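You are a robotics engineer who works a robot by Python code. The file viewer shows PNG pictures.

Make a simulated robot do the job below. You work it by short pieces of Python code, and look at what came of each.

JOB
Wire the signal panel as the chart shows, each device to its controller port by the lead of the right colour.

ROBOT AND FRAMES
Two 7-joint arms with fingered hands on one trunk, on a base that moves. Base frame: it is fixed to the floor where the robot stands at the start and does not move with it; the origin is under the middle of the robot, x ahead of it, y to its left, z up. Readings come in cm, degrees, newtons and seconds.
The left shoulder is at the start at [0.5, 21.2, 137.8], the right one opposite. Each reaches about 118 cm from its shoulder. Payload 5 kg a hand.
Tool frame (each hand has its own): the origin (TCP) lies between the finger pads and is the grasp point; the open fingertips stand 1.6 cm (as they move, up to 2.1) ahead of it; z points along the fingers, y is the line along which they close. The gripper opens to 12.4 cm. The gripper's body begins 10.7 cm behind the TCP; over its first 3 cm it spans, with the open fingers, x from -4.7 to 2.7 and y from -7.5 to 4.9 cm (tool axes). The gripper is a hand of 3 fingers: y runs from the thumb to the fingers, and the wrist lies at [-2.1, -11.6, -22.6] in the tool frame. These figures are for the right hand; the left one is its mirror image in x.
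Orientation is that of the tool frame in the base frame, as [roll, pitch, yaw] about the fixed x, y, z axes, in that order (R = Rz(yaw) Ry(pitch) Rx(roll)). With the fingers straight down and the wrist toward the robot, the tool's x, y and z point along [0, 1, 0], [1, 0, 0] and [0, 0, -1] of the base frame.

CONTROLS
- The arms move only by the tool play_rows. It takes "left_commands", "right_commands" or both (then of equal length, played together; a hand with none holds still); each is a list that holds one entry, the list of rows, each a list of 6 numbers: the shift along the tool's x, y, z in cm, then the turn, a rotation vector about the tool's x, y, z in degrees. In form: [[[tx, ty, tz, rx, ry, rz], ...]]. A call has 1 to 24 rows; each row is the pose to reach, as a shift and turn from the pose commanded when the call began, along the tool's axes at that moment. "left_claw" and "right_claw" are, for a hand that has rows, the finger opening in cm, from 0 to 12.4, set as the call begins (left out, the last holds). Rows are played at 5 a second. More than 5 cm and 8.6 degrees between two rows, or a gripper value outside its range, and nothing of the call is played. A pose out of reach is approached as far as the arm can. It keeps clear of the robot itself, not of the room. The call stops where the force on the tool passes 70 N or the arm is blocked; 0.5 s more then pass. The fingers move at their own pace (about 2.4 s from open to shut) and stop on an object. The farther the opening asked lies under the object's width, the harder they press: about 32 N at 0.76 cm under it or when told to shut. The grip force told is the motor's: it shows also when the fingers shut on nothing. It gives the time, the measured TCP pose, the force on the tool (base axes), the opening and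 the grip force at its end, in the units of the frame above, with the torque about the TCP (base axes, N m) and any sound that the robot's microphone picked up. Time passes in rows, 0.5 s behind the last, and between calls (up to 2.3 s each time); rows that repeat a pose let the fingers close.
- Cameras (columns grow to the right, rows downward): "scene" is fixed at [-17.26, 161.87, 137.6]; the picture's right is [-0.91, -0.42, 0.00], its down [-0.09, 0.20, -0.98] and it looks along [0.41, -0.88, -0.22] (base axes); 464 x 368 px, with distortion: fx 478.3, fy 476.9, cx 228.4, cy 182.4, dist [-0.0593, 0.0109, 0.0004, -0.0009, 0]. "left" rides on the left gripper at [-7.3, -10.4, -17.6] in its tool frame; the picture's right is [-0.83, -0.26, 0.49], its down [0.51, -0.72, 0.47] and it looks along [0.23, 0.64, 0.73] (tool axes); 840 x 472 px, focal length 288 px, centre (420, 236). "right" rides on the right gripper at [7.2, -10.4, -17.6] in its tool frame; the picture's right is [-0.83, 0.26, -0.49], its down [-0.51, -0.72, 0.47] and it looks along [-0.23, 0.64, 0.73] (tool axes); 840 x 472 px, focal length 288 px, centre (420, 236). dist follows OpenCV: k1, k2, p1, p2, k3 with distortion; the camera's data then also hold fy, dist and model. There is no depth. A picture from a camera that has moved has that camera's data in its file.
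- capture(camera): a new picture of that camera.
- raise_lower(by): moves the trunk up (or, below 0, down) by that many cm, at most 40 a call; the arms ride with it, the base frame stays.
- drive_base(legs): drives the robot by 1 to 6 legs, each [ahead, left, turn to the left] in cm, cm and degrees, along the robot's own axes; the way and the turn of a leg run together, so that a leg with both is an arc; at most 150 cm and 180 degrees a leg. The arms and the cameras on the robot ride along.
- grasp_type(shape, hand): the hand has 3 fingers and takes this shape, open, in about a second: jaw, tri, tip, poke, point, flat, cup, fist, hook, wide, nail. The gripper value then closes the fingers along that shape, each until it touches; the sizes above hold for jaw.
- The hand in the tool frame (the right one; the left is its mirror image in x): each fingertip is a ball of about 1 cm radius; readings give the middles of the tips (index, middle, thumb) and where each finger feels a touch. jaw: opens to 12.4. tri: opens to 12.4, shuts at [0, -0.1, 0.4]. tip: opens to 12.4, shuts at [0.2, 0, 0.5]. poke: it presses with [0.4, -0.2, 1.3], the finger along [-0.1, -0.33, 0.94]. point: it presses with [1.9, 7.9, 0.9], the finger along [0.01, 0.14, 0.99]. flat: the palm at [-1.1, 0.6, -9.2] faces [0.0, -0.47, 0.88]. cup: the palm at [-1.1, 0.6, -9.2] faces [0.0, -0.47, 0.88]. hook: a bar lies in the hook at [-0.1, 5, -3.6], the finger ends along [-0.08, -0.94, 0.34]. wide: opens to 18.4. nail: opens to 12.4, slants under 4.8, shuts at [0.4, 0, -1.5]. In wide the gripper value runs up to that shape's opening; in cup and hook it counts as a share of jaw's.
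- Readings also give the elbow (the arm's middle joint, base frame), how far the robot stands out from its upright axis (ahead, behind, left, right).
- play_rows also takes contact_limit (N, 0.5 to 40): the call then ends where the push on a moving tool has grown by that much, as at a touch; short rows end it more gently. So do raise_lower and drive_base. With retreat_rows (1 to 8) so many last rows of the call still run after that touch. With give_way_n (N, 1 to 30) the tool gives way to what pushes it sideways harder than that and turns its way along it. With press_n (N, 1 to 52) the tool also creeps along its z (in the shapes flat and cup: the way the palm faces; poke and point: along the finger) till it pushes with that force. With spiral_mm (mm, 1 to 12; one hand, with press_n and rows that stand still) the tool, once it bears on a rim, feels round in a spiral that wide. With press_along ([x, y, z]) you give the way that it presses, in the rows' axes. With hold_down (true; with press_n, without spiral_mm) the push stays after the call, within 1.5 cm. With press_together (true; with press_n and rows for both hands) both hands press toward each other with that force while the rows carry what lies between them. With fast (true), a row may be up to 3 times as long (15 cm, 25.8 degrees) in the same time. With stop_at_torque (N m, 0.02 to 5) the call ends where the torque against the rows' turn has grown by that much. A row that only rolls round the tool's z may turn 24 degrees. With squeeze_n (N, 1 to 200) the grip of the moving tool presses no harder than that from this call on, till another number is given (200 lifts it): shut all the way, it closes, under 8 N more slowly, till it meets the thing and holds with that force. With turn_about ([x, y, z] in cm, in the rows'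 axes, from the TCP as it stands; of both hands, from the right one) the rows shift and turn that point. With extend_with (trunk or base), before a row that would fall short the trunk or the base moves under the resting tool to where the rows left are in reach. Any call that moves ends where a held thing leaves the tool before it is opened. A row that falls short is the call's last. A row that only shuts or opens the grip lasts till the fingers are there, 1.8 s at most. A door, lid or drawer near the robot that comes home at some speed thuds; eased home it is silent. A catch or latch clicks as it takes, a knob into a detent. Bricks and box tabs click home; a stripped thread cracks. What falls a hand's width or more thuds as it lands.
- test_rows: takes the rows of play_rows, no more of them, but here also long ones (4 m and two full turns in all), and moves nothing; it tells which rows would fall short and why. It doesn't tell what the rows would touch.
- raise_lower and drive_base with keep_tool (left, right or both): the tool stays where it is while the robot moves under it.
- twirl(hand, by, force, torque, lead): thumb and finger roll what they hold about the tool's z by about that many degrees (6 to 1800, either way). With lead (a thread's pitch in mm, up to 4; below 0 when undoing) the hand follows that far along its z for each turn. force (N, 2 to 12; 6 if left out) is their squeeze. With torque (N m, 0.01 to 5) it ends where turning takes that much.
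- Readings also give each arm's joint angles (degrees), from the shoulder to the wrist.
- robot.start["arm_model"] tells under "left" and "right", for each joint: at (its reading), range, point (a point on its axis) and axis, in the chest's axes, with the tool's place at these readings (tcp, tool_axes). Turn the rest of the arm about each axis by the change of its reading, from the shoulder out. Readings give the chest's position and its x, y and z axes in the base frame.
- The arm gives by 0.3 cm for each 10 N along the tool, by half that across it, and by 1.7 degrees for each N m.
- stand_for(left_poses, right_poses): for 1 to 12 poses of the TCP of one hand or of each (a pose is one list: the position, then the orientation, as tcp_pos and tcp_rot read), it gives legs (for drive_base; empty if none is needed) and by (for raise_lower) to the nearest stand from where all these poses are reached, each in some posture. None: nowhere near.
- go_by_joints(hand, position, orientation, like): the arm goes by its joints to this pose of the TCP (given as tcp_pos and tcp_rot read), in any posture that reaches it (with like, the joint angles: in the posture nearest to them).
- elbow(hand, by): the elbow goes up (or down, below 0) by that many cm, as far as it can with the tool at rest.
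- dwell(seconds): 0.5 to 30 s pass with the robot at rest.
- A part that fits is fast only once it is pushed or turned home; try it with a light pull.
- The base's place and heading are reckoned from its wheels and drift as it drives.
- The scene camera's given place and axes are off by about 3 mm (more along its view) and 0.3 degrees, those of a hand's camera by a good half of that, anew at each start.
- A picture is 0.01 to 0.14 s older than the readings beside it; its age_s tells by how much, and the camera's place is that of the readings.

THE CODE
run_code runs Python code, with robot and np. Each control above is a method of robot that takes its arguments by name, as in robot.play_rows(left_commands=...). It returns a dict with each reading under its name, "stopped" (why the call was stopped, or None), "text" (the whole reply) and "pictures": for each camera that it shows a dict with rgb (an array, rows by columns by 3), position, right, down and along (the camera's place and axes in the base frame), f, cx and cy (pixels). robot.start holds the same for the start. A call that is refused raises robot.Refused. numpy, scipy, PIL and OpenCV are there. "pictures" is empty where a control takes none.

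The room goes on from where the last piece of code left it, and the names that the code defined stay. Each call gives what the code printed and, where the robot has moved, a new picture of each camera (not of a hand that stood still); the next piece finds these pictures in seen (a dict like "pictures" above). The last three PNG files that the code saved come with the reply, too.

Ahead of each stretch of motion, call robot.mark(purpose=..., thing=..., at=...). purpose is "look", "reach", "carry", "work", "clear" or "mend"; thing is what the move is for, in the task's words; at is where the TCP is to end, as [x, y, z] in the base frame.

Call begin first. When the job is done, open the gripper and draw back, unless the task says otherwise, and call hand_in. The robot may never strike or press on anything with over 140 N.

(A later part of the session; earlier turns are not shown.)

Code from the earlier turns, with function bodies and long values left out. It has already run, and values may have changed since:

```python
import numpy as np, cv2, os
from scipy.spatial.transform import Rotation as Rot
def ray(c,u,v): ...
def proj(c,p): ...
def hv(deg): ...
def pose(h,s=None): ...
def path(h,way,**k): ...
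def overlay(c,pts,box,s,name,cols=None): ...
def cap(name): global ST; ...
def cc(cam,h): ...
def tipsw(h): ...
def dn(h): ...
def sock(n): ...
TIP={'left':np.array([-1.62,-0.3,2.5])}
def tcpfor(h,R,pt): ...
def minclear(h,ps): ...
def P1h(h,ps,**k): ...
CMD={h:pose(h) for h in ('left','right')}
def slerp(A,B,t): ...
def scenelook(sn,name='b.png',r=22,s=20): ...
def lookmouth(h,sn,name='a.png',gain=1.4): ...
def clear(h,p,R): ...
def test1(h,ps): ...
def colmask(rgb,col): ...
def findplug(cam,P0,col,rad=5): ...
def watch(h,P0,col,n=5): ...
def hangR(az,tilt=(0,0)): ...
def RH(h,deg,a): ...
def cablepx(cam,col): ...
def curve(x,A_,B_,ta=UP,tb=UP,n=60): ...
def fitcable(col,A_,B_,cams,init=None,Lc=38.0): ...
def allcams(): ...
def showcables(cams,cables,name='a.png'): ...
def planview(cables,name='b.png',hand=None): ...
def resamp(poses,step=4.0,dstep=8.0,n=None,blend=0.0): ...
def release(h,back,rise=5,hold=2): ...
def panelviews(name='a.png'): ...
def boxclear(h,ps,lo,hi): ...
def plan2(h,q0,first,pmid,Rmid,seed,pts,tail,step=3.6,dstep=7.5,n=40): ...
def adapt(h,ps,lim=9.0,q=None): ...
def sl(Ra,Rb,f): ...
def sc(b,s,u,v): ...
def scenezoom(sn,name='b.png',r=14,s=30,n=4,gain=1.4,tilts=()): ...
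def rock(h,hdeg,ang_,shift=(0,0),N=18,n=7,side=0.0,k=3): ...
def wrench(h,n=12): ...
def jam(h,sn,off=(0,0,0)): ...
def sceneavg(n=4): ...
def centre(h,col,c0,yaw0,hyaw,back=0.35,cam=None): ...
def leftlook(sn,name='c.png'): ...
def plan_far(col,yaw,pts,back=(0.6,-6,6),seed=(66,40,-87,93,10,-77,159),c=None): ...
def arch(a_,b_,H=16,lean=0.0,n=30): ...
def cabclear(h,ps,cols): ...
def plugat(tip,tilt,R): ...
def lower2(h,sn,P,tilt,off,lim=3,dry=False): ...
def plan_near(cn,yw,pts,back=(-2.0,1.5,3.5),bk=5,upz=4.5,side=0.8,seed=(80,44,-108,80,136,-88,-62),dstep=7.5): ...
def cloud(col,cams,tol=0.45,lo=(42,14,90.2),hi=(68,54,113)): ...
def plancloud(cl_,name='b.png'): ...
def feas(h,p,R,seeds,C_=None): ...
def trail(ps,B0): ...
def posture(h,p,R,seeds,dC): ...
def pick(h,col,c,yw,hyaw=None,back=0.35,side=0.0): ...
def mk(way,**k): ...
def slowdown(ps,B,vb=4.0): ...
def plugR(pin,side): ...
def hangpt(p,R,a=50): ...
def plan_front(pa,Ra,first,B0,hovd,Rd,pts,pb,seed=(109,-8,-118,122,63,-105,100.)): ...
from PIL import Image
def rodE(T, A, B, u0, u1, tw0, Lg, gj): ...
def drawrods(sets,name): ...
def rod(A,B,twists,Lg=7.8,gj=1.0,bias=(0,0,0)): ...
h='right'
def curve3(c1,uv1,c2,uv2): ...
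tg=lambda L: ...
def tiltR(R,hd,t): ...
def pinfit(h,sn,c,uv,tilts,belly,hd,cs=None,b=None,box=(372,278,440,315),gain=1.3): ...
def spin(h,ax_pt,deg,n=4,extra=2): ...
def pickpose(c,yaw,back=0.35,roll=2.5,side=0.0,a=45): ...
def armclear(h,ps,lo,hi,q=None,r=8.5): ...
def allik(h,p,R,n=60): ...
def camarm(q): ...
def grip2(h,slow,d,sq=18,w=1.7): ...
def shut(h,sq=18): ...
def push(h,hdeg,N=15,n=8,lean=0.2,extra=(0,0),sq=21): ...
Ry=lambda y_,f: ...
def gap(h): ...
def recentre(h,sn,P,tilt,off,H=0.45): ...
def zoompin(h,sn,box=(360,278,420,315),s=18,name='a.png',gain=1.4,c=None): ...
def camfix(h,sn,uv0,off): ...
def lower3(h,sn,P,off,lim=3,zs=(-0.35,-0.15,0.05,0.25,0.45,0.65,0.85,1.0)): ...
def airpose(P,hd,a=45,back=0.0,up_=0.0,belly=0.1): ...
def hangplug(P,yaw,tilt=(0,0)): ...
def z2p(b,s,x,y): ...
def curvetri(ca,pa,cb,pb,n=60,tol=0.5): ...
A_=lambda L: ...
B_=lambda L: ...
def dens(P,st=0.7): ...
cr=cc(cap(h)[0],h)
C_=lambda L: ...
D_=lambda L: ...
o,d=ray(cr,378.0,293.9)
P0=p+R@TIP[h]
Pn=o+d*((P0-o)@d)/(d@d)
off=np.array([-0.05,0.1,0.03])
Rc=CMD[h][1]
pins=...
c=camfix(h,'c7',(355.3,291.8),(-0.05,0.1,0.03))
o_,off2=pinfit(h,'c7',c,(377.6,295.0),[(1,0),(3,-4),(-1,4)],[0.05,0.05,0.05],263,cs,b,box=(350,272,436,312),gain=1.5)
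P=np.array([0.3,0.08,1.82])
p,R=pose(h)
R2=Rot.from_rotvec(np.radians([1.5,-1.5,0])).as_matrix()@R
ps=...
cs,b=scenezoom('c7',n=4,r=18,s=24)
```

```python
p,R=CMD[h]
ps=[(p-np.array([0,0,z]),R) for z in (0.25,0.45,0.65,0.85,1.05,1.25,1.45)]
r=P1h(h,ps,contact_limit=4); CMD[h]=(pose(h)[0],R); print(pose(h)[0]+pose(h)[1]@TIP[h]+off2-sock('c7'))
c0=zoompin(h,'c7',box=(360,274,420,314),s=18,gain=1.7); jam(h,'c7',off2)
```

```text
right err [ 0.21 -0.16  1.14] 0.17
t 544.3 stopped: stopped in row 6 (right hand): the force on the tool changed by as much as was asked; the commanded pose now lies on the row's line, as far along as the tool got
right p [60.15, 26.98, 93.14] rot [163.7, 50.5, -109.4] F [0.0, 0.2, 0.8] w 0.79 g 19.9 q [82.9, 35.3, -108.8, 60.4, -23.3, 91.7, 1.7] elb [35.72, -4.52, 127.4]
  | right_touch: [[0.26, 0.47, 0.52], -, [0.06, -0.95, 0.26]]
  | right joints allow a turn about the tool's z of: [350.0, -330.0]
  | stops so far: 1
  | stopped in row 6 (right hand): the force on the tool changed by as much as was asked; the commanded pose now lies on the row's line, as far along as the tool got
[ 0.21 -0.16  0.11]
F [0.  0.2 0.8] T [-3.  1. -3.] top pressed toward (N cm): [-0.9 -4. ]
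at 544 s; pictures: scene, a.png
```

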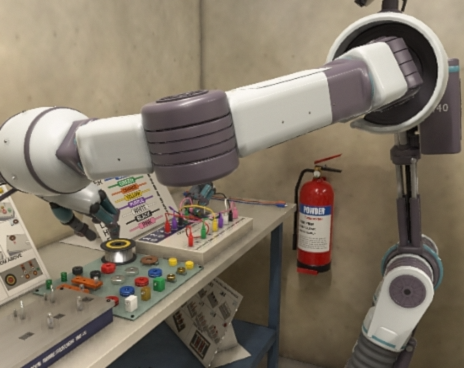

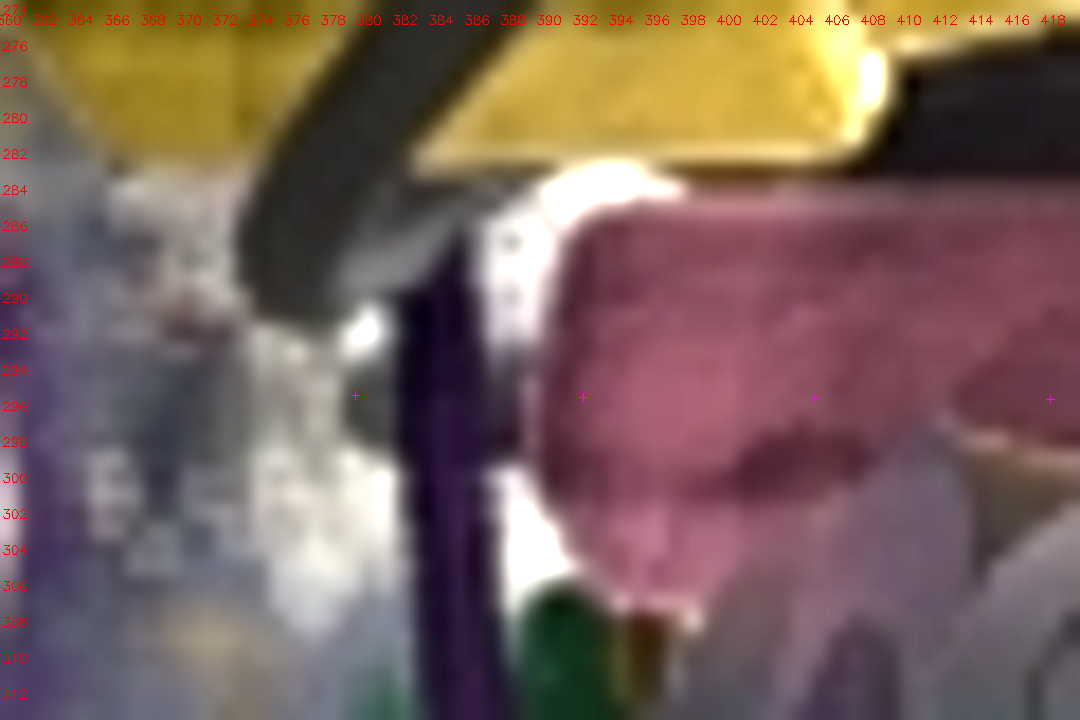

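```python
p,R=CMD[h]; p=p+[-0.15,0.10,0]
r=P1h(h,[(p,R),(p-[0,0,0.2],R),(p-[0,0,0.42],R)]); print(pose(h)[0]+pose(h)[1]@TIP[h]+off2-sock('c7'))
c0=zoompin(h,'c7',box=(360,274,420,314),s=18,gain=1.7); jam(h,'c7',off2)
```

```text
right err [-0.16  0.05  0.29] 0.17
t 545.2 stopped: None
right p [59.84, 27.13, 93.01] rot [163.7, 50.5, -109.4] F [2.0, 0.0, 3.3] w 0.79 g 20.0 q [82.7, 35.4, -108.7, 60.7, -23.4, 91.5, 1.7] elb [35.47, -4.1, 127.56]
  | right_touch: [[0.21, 0.49, 0.6], -, [0.08, -0.97, 0.27]]
  | right joints allow a turn about the tool's z of: [350.0, -330.0]
  | stops so far: 1
[-0.1  -0.01 -0.02]
F [2.  0.  3.3] T [ 0. -2. -2.] top pressed toward (N cm): [-5.4 -0.7]
at 545 s; pictures: scene, a.png
```

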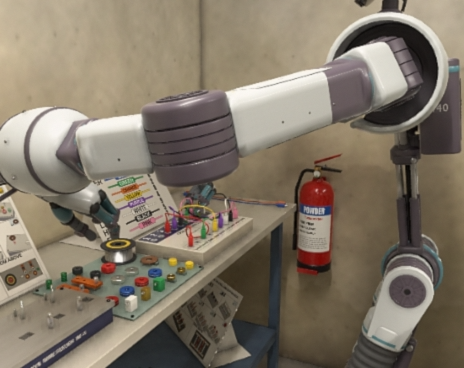

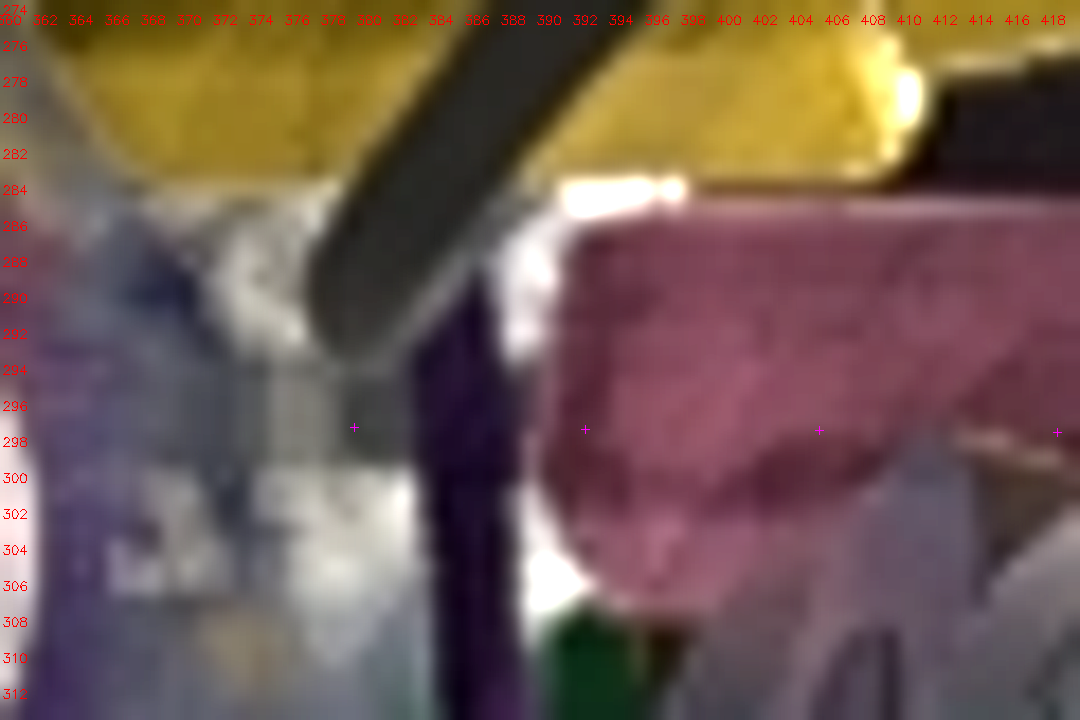

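```python
p,R=CMD[h]; print(p); p=np.array([60.03,26.95,pose(h)[0][2]])
r=P1h(h,[(p,R)]*5,press_n=6,press_along=dn(h)); print(pose(h)[0]+pose(h)[1]@TIP[h]+off2-sock('c7'))
c0=zoompin(h,'c7',box=(360,274,420,314),s=18,gain=1.7); jam(h,'c7',off2)
```

```text
[59.84 27.13 93.01]
right err [-0.02  0.1  -0.29] 0.2
t 546.4 stopped: None
right p [60.01, 27.05, 92.72] rot [163.5, 50.5, -109.4] F [-2.0, 0.9, 4.5] w 0.8 g 20.1 q [82.5, 35.1, -108.6, 59.8, -23.4, 92.0, 1.4] elb [35.71, -4.43, 127.29]
  | left_mean force: [0.02, -0.23, -0.39]
  | right_mean force: [-0.58, 1.4, 4.23]
  | right_touch: [[0.18, 0.5, 0.5], -, [0.01, -0.84, 0.34]]
  | right joints allow a turn about the tool's z of: [350.0, -330.0]
  | stops so far: 1
[ 0.07 -0.09 -0.31]
F [-2.   0.9  4.5] T [-2.  6. -4.] top pressed toward (N cm): [-0.2 -6. ]
at 546 s; pictures: scene, a.png
```

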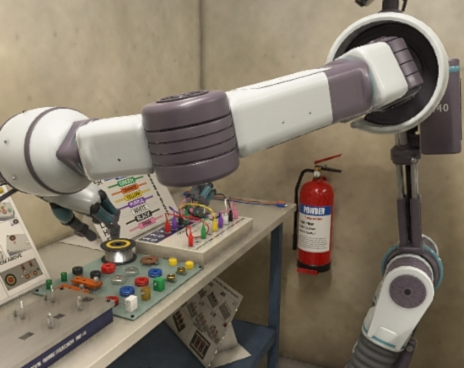

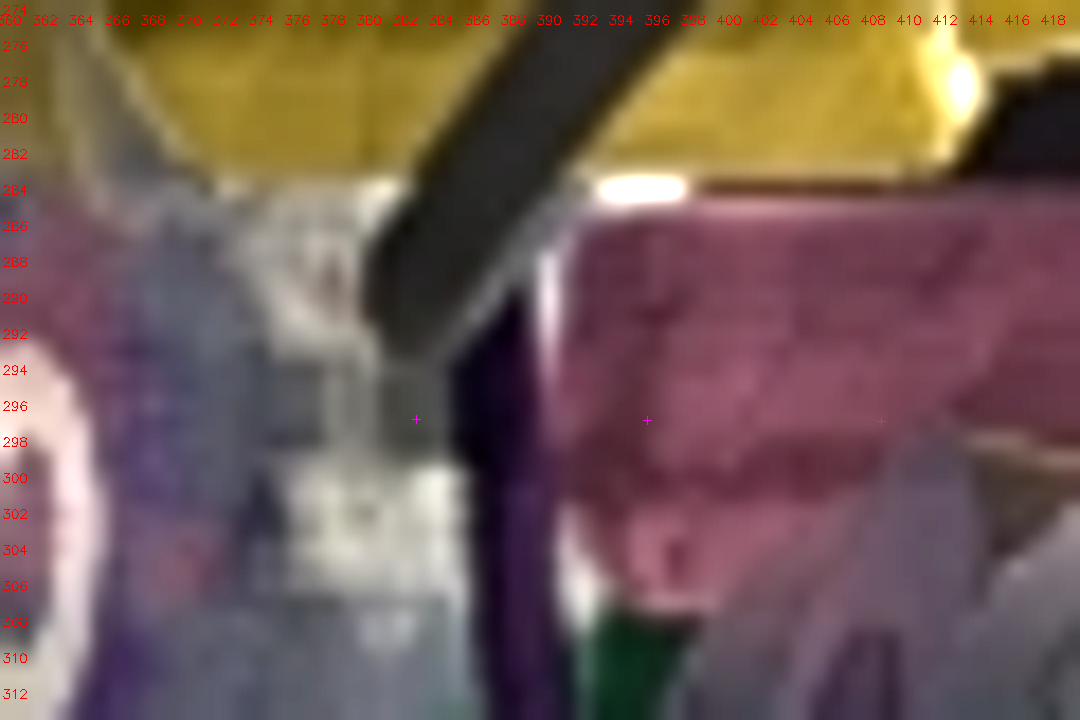

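```python
r=push(h,263,N=18,lean=0.13,n=9,extra=(0.03,0))
print(pose(h)[0]+pose(h)[1]@TIP[h]+off2-sock('c7'))
c0=zoompin(h,'c7',box=(360,274,420,314),s=18,gain=1.7); jam(h,'c7',off2)
```

```text
right err [-0.21 -0.25 -1.01] 0.14
t 548.4 stopped: None
right p [59.85, 26.93, 91.71] rot [163.3, 50.5, -109.5] F [-3.4, -2.7, 16.9] w 0.2 g 21.4 q [81.5, 34.4, -108.5, 58.3, -23.6, 92.5, 0.6] elb [35.65, -3.73, 126.42]
  | left_mean force: [-0.07, -0.06, -0.22]
  | right_mean force: [-3.19, -2.17, 10.99]
  | right_touch: [[0.26, 0.8, 0.61], -, [-0.58, -0.36, 0.22]]
  | right joints allow a turn about the tool's z of: [350.0, -330.0]
  | stops so far: 1
no snap [[0.31, 0.95, 0.62], [-1.29, -0.2, -7.06], [-0.77, -1.13, 0.22]]
[-0.1  -0.2  -1.32]
F [-3.4 -2.7 16.9] T [-5. 17. -3.] top pressed toward (N cm): [-13.9  -6.3]
at 548 s; pictures: scene, right, a.png
```

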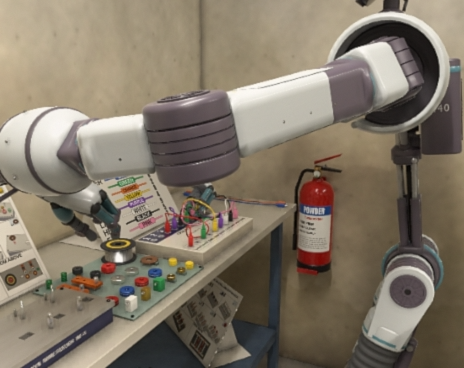

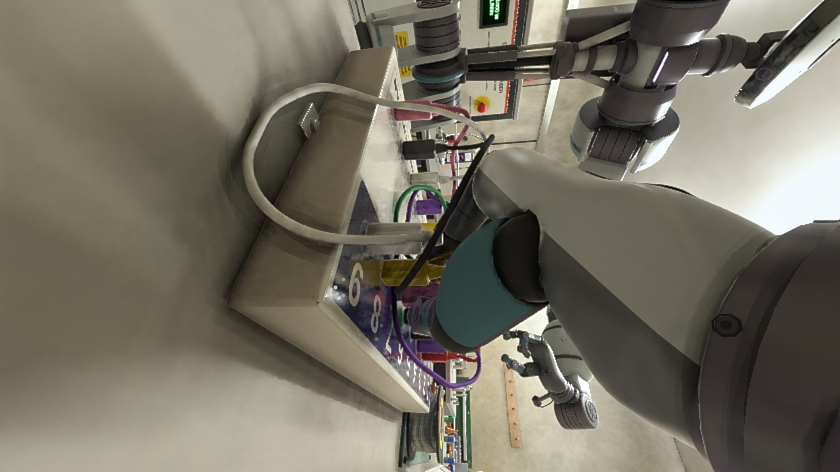

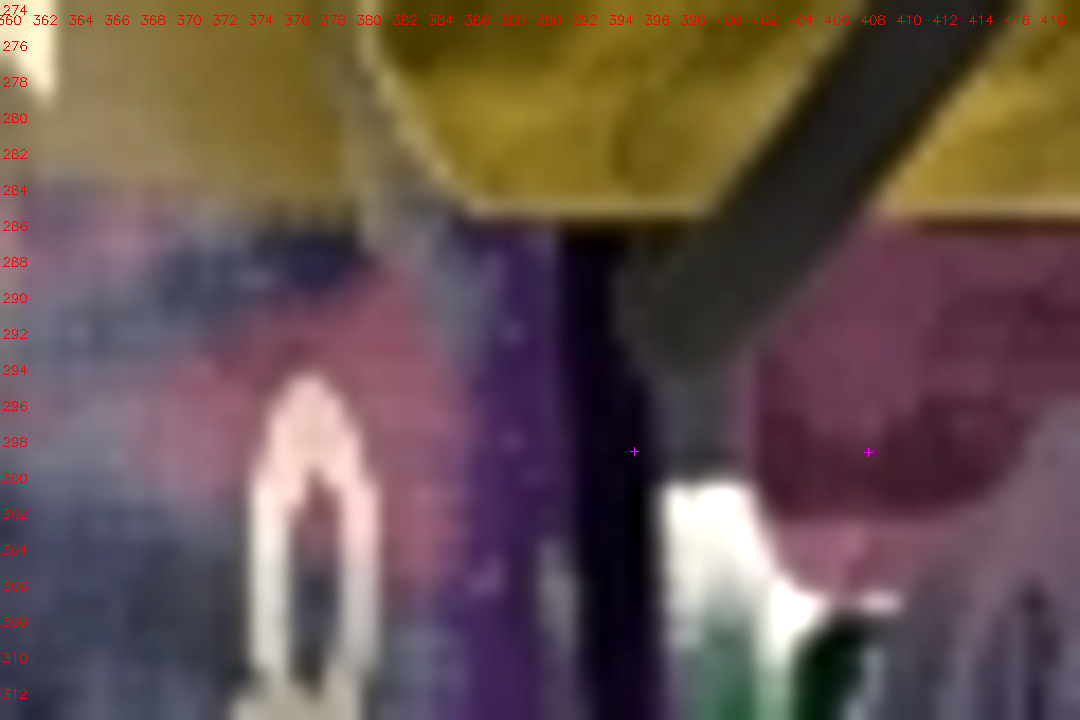

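```python
print(np.array(tipsw(h))+off2-sock('c7'),gap(h))
ims=[np.asarray(cap(h)[0]['rgb']).astype(float) for _ in range(3)]; c0=cc(cap(h)[0],h); c0=dict(c0); c0['rgb']=np.mean(ims,0).astype(np.uint8)
im=overlay(c0,[sock('c7')+[0,0,z]-off2 for z in range(5)]+tipsw(h),(365,245,475,335),10,None); Image.fromarray((255*(im/255.)**0.6).astype(np.uint8)).save('a.png')
cs,b=scenezoom('c7',n=6,r=22,s=20)
cl=cap('left')[0]; Image.fromarray(np.asarray(cl['rgb'])).crop((290,400,440,472)).resize((1200,576),Image.BICUBIC).save('c.png')
```

```text
[[-1.23  0.01  1.37]
 [ 0.42 -5.24  7.07]
 [ 1.04  0.11  2.06]] 0.377561776274173
at 548 s; pictures: a.png, b.png, c.png
```

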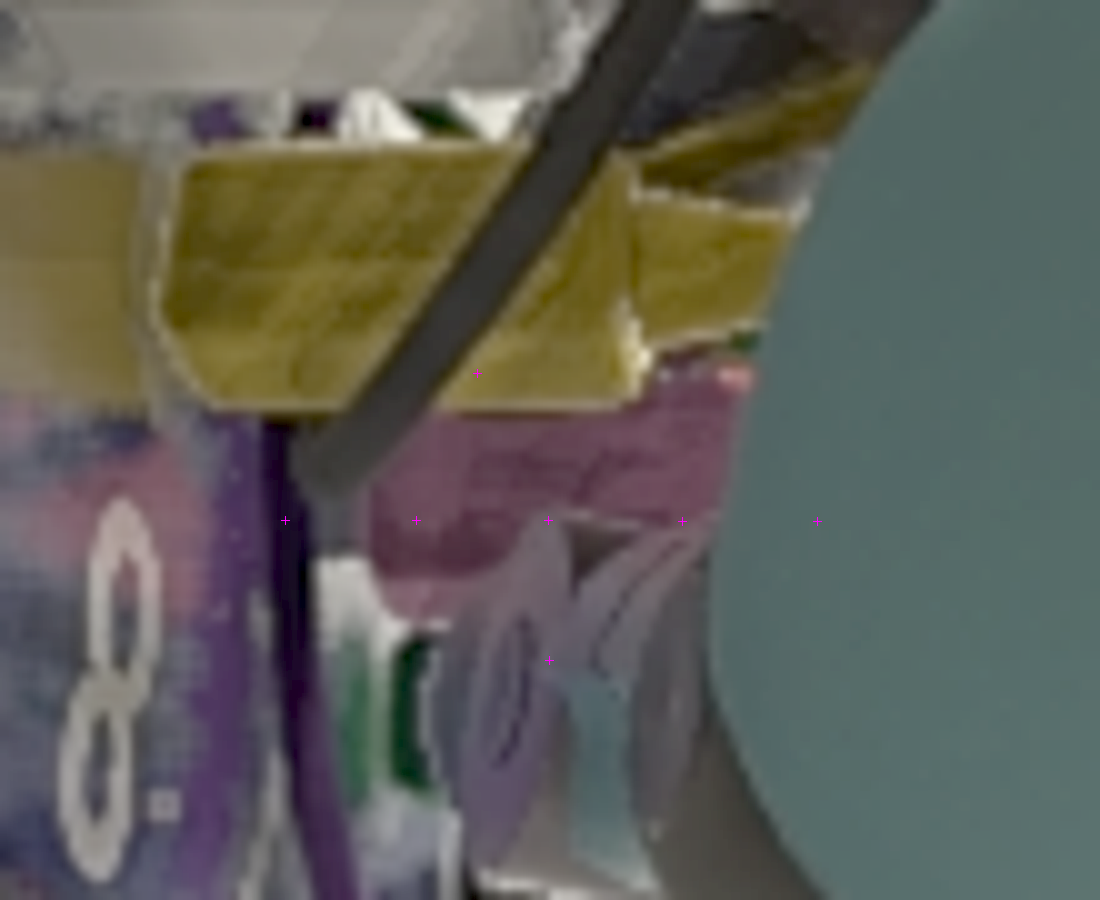

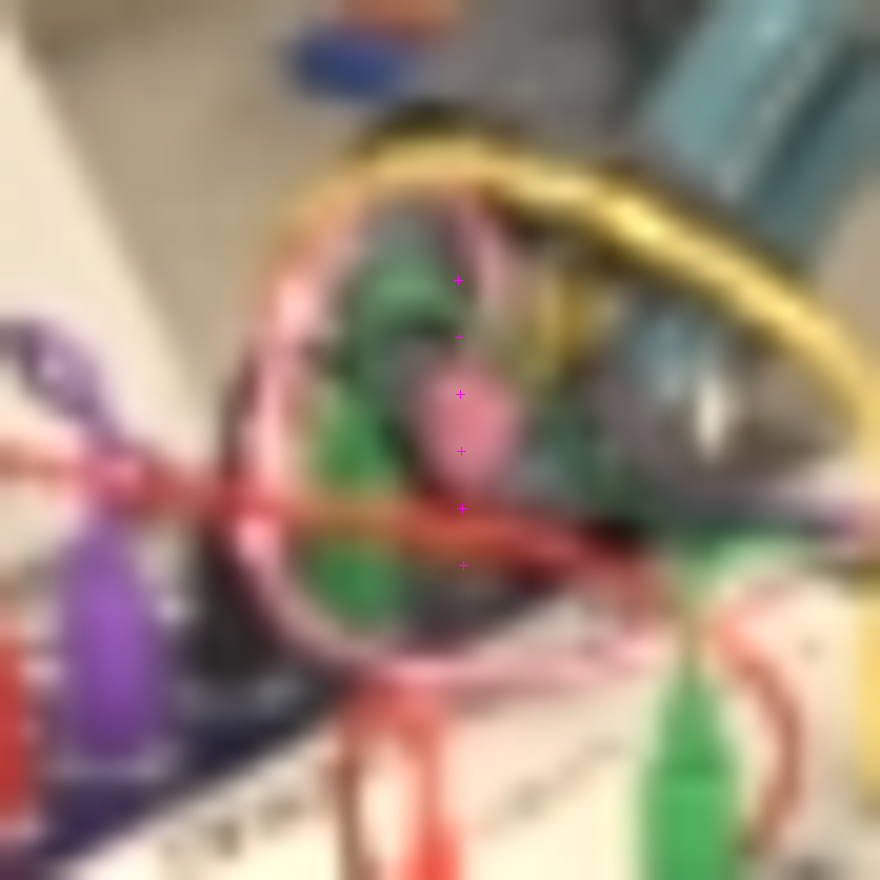

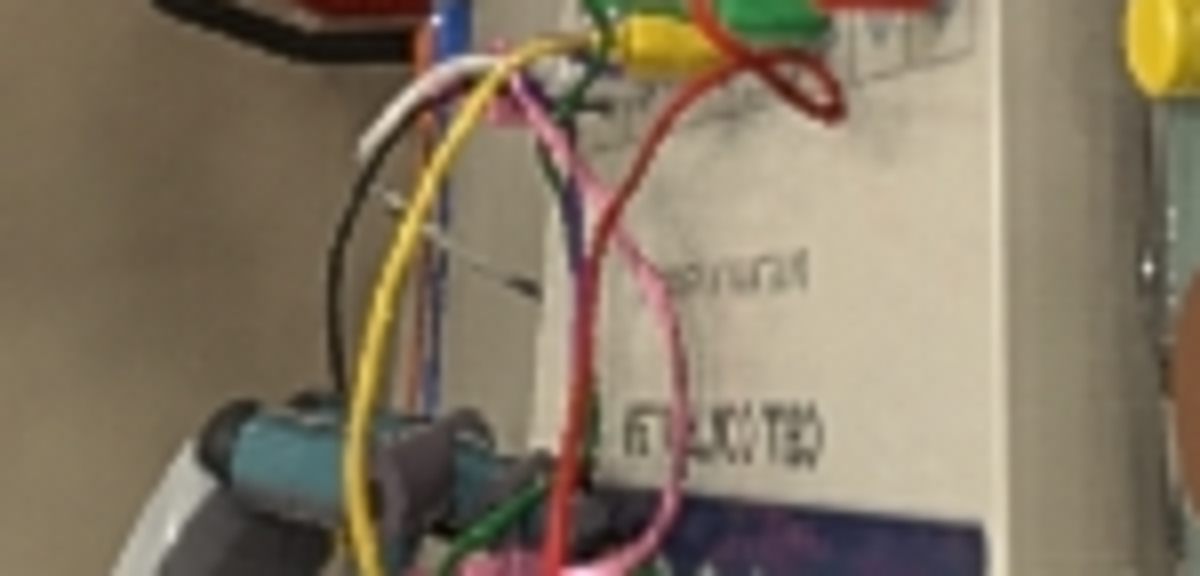

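```python
p,R=pose(h); Rn=CMD[h][1]
mt=np.array([0.16,-0.17,0.41]); pt=sock('c7')+[0.02,0.0,2.7]-off2-Rn@mt; print(p,pt)
robot.mark(purpose='mend',thing='grip on the pink lead plug in port 7',at=[float(x) for x in pt])
hold,_=release(h,263,hold=2); print(CMD[h][0])
ps=hold+[(p+(pt-p)*f,Rn) for f in (0.35,0.7,1.0)]
r=P1h(h,ps,rc=1.6); print(np.array(tipsw(h))+off2-sock('c7'),gap(h))
def darkzoom(box=(365,255,465,335),s=11,g=0.6,sn='c7',off=None,name='a.png'):
    ims=[np.asarray(cap(h)[0]['rgb']).astype(float) for _ in range(2)]; c0=dict(cc(cap(h)[0],h)); c0['rgb']=np.mean(ims+[np.asarray(c0['rgb'])],0).astype(np.uint8)
    im=overlay(c0,[sock(sn)+[0,0,z]-off for z in range(5)]+tipsw(h),box,s,None); im=(255*(im/255.)**g).astype(np.uint8)
    for u in range(box[0],box[2],5): cv2.putText(im,str(u),(int((u-box[0])*s)-8,24),0,0.45,(255,0,0),1)
    for v in range(box[1],box[3],5): cv2.putText(im,str(v),(2,int((v-box[1])*s)+10),0,0.45,(255,0,0),1)
    Image.fromarray(im).save(name); return c0
c0=darkzoom(off=off2); cs,b=scenezoom('c7',n=4,r=22,s=20)
```

```text
[59.85 26.93 91.71] [59.97 27.12 93.01]
[60.   27.05 90.95]
right err [-0.   -0.11  0.25] 0.33
t 550.7 stopped: None
right p [59.97, 27.01, 93.26] rot [163.8, 50.5, -109.2] F [0.0, -0.6, -0.6] w 1.63 g 0.0 q [82.7, 35.7, -108.0, 61.0, -23.8, 91.6, 2.1] elb [35.49, -4.7, 127.37]
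  | right joints allow a turn about the tool's z of: [350.0, -330.0]
  | stops so far: 1
[[-1.79  0.12  3.16]
 [ 0.66 -4.1   7.77]
 [ 1.68 -0.25  2.74]] 1.5160346983498325
at 551 s; pictures: scene, right, a.png, b.png
```

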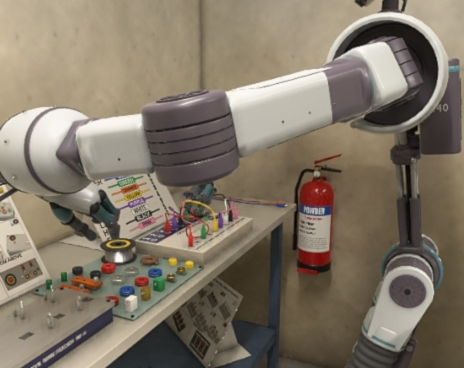

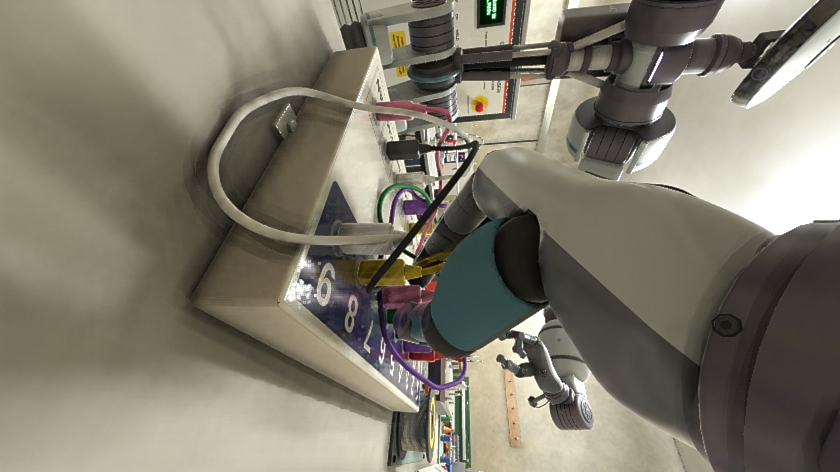

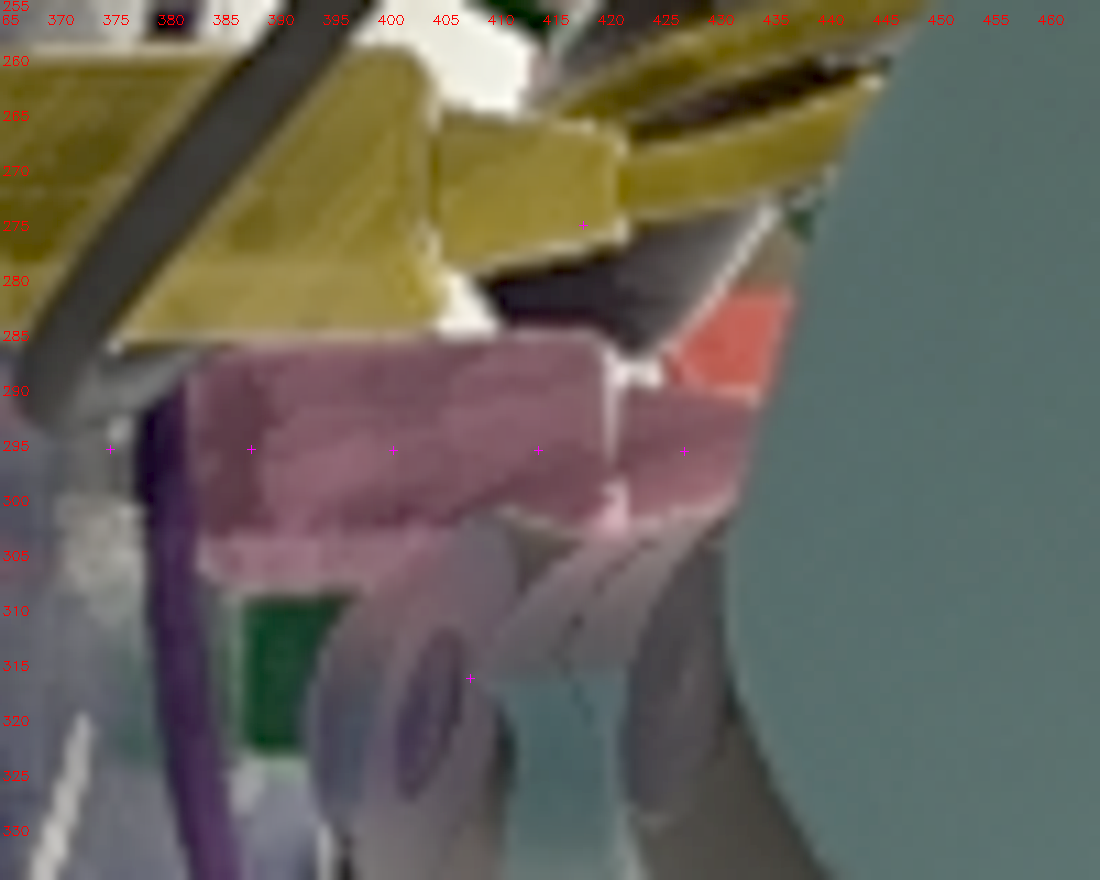

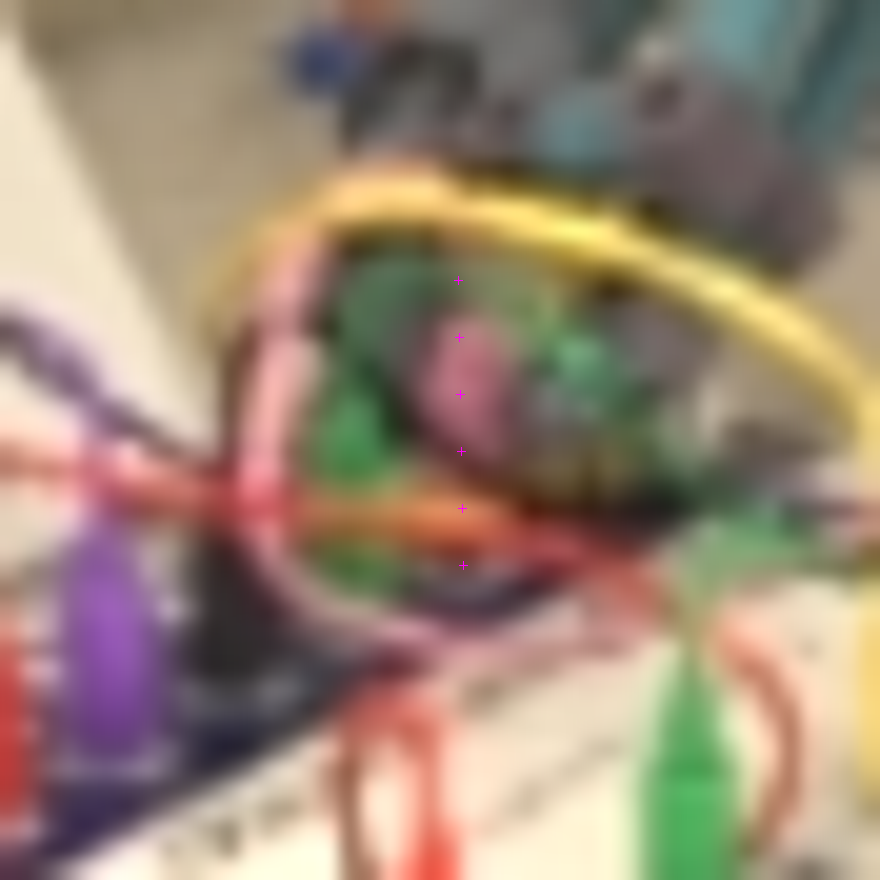

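```python
p,R=pose(h); CMD[h]=(p,R); p=p+[0.05,0.08,-0.2]
r=P1h(h,[(p,R)]*3,rc=0,squeeze_n=22); print(np.array(tipsw(h))+off2-sock('c7'),gap(h)); jam(h,'c7',off2)
c0=darkzoom(off=off2)
```

```text
right err [-0.26  0.27  0.19] 0.17
t 551.8 stopped: None
right p [59.76, 27.36, 93.25] rot [163.6, 50.4, -109.3] F [0.4, 1.2, 3.7] w 0.62 g 22.3 q [82.5, 35.6, -108.0, 60.9, -23.8, 91.7, 2.1] elb [35.27, -4.36, 127.23]
  | left_mean force: [-0.03, -0.18, -0.17]
  | right_mean force: [0.58, -0.01, 1.88]
  | right_touch: [[0.81, 0.69, 0.61], -, [0.23, -0.64, 0.4]]
  | right joints allow a turn about the tool's z of: [350.0, -330.0]
  | stops so far: 1
[[-1.79  0.05  2.52]
 [ 0.52 -4.25  8.1 ]
 [ 1.    0.11  2.91]] 0.8204609552340911
F [0.4 1.2 3.7] T [-1. 15. -6.] top pressed toward (N cm): [-17.6  -5.1]
at 552 s; pictures: scene, right, a.png
```

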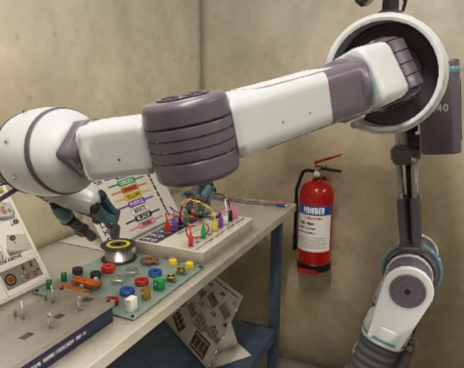

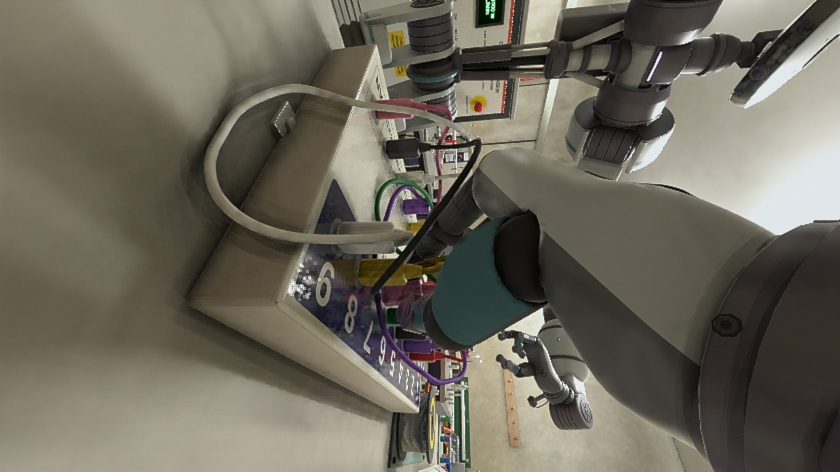

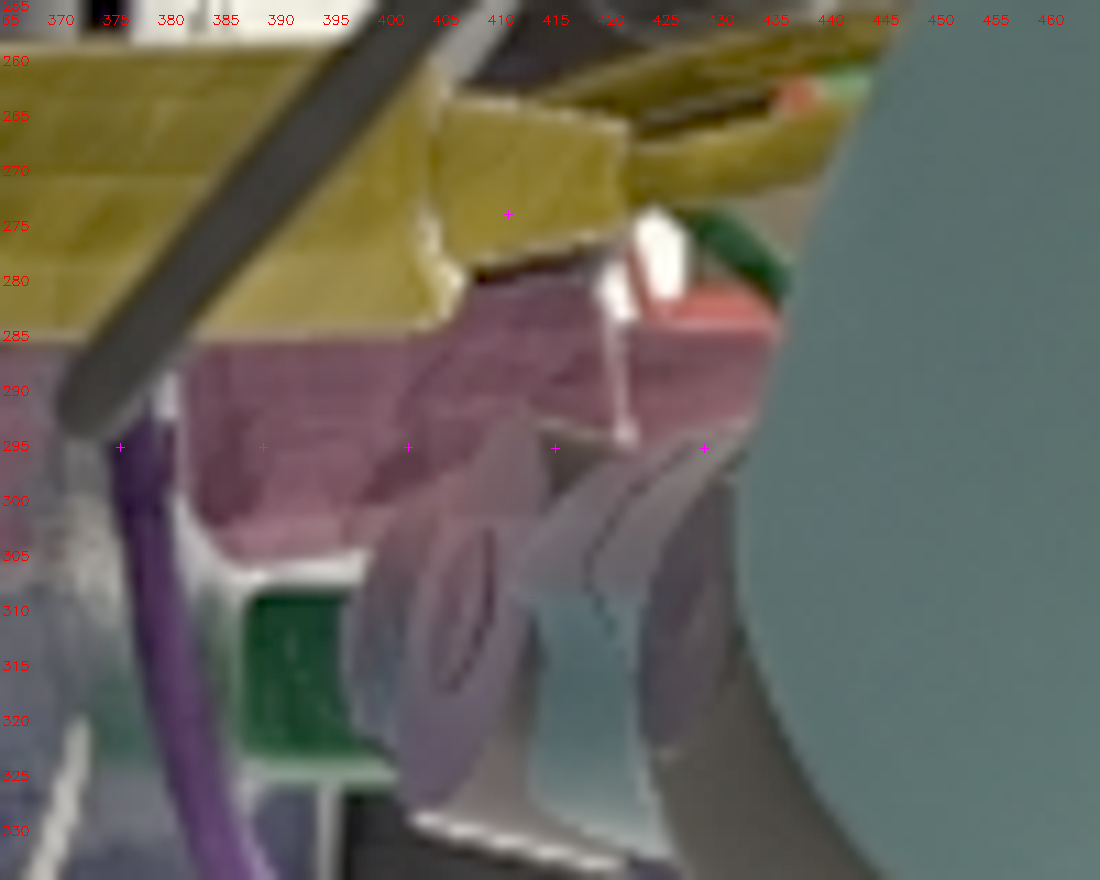

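```python
p,R=CMD[h]; M=sock('c7')-off2+[0,0,-0.15]
def rollat(p,R,M,rv): Q=Rot.from_rotvec(np.radians(rv)).as_matrix(); return M+Q@(p-M),Q@R
ps=[rollat(p,R,M,-8.0*f*hv(266)) for f in (0.35,0.7,1,1)]; ps=[(a+[0.05,0,0],b_) for a,b_ in ps]
print(minclear(h,ps),test1(h,ps),ps[-1][0]-p)
if minclear(h,ps)['chart'][0]>1.0:
    r=P1h(h,ps,press_n=4,press_along=dn(h)); print(np.array(tipsw(h))+off2-sock('c7'),gap(h)); jam(h,'c7',off2)
    c0=darkzoom(off=off2); cs,b=scenezoom('c7',n=4,r=22,s=20)
```

```text
{'chart': (3.1, 22, 2), 'wall': (13.2, 22, 2), 'panel': (1.0, 0, 2), 'table': (5.0, 0, 2)} every row is in reach [ 0.54 -0.03  0.01]
right err [ 0.03 -0.18 -0.18] 0.35
t 553.0 stopped: None
right p [60.33, 27.15, 93.08] rot [151.7, 47.8, -118.1] F [-4.5, 1.0, 4.6] w 0.55 g 21.8 q [80.5, 31.3, -107.7, 51.9, -20.0, 100.3, 5.3] elb [36.73, -1.66, 125.44]
  | right_touch: [[0.8, 0.74, 0.67], -, [0.24, -0.5, 0.29]]
  | right joints allow a turn about the tool's z of: [350.0, -330.0]
  | stops so far: 1
[[-1.53 -0.15  2.4 ]
 [ 1.73 -5.15  8.23]
 [ 1.4   0.04  2.65]] 0.9480332426890983
F [-4.5  1.   4.6] T [ 0. 18.  1.] top pressed toward (N cm): [-1.6 -4.2]
at 553 s; pictures: scene, right, a.png, b.png
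```

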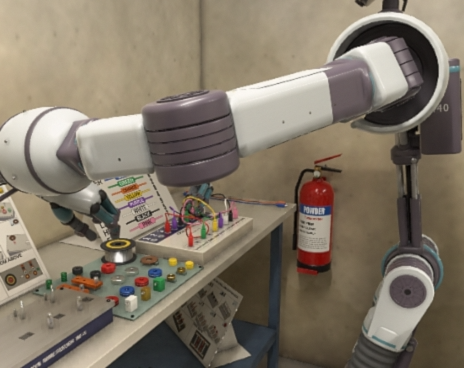

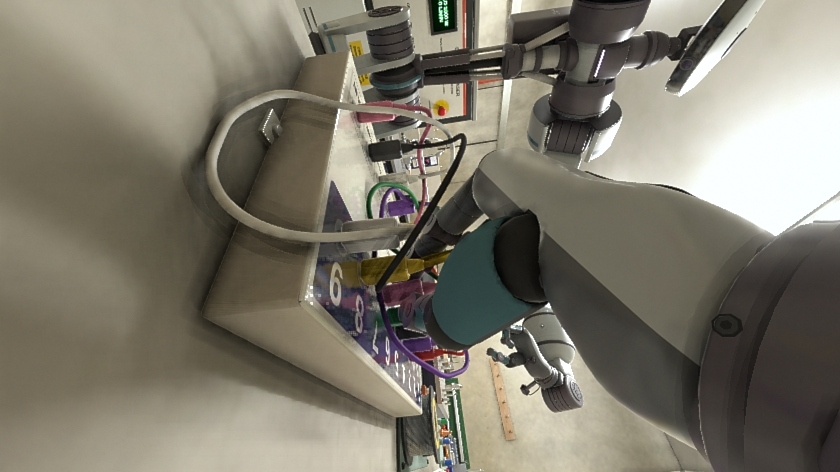

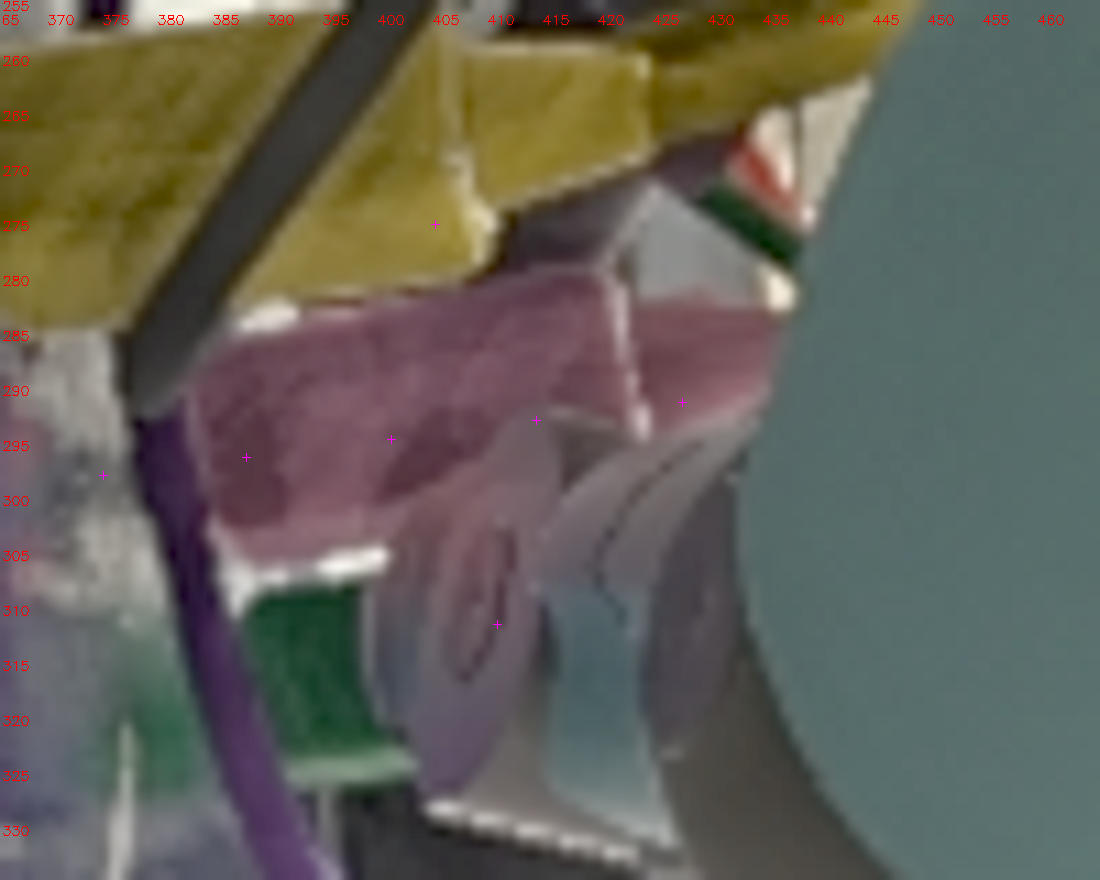

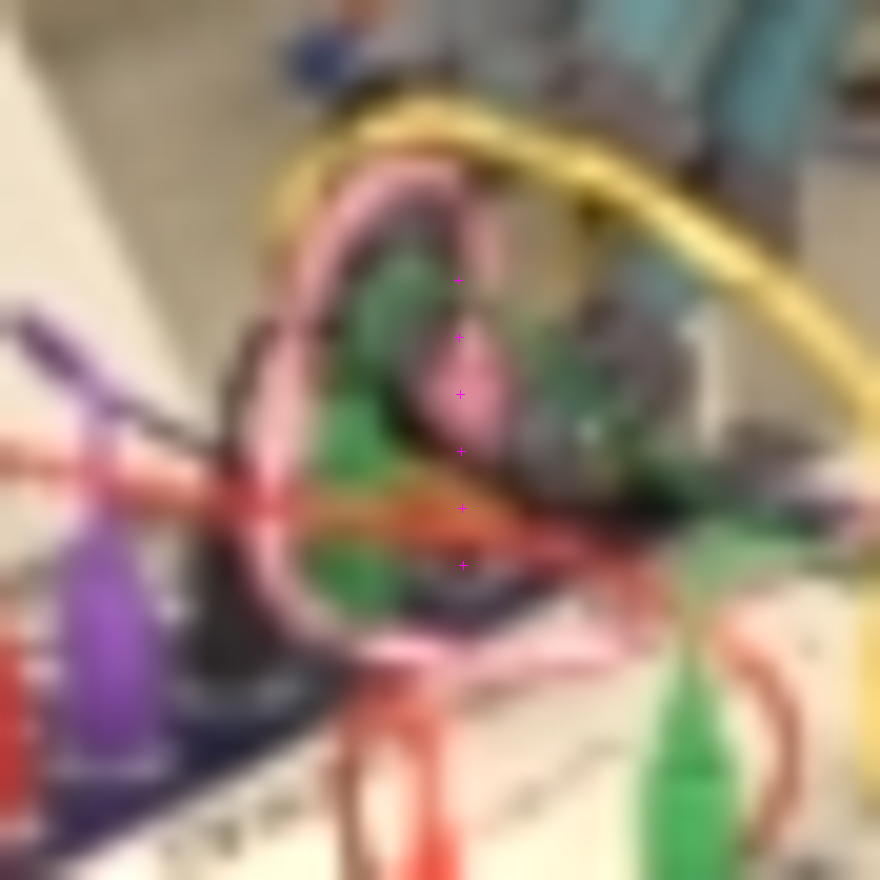

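```python
robot.mark(purpose='work',thing='pink lead plug into controller port 7',at=[60.4,27.2,92.3])
r=rock(h,266,0,shift=(0.15,0.15),side=-4,N=18,n=8)
print(np.array(tipsw(h))+off2-sock('c7'),gap(h)); jam(h,'c7',off2)
c0=darkzoom(off=off2); cs,b=scenezoom('c7',n=4,r=22,s=20)
```

```text
right err [-0.27 -0.22 -0.6 ] 0.12
t 554.8 stopped: None
right p [60.25, 27.08, 92.46] rot [146.6, 46.0, -121.8] F [-4.3, -1.4, 15.2] w 0.49 g 21.7 q [78.7, 28.5, -107.5, 46.0, -18.2, 104.9, 6.5] elb [37.41, 0.64, 123.72]
  | left_mean force: [-0.16, -0.01, -0.05]
  | right_mean force: [-4.23, -1.79, 13.99]
  | right_touch: [[0.85, 0.88, 0.6], -, [-0.2, -0.1, 0.26]]
  | right joints allow a turn about the tool's z of: [180.0, -180.0]
  | stops so far: 1
no snap [[1.13, 1.44, 0.68], [-1.26, -0.3, -7.12], [-0.63, -0.84, 0.14]]
[[-1.66 -0.22  1.9 ]
 [ 1.99 -5.24  7.48]
 [ 1.16  0.15  2.61]] 0.9304607146317454
F [-4.3 -1.4 15.2] T [-4. 21. -6.] top pressed toward (N cm): [-6.5 -3.9]
at 555 s; pictures: scene, right, a.png, b.png
```

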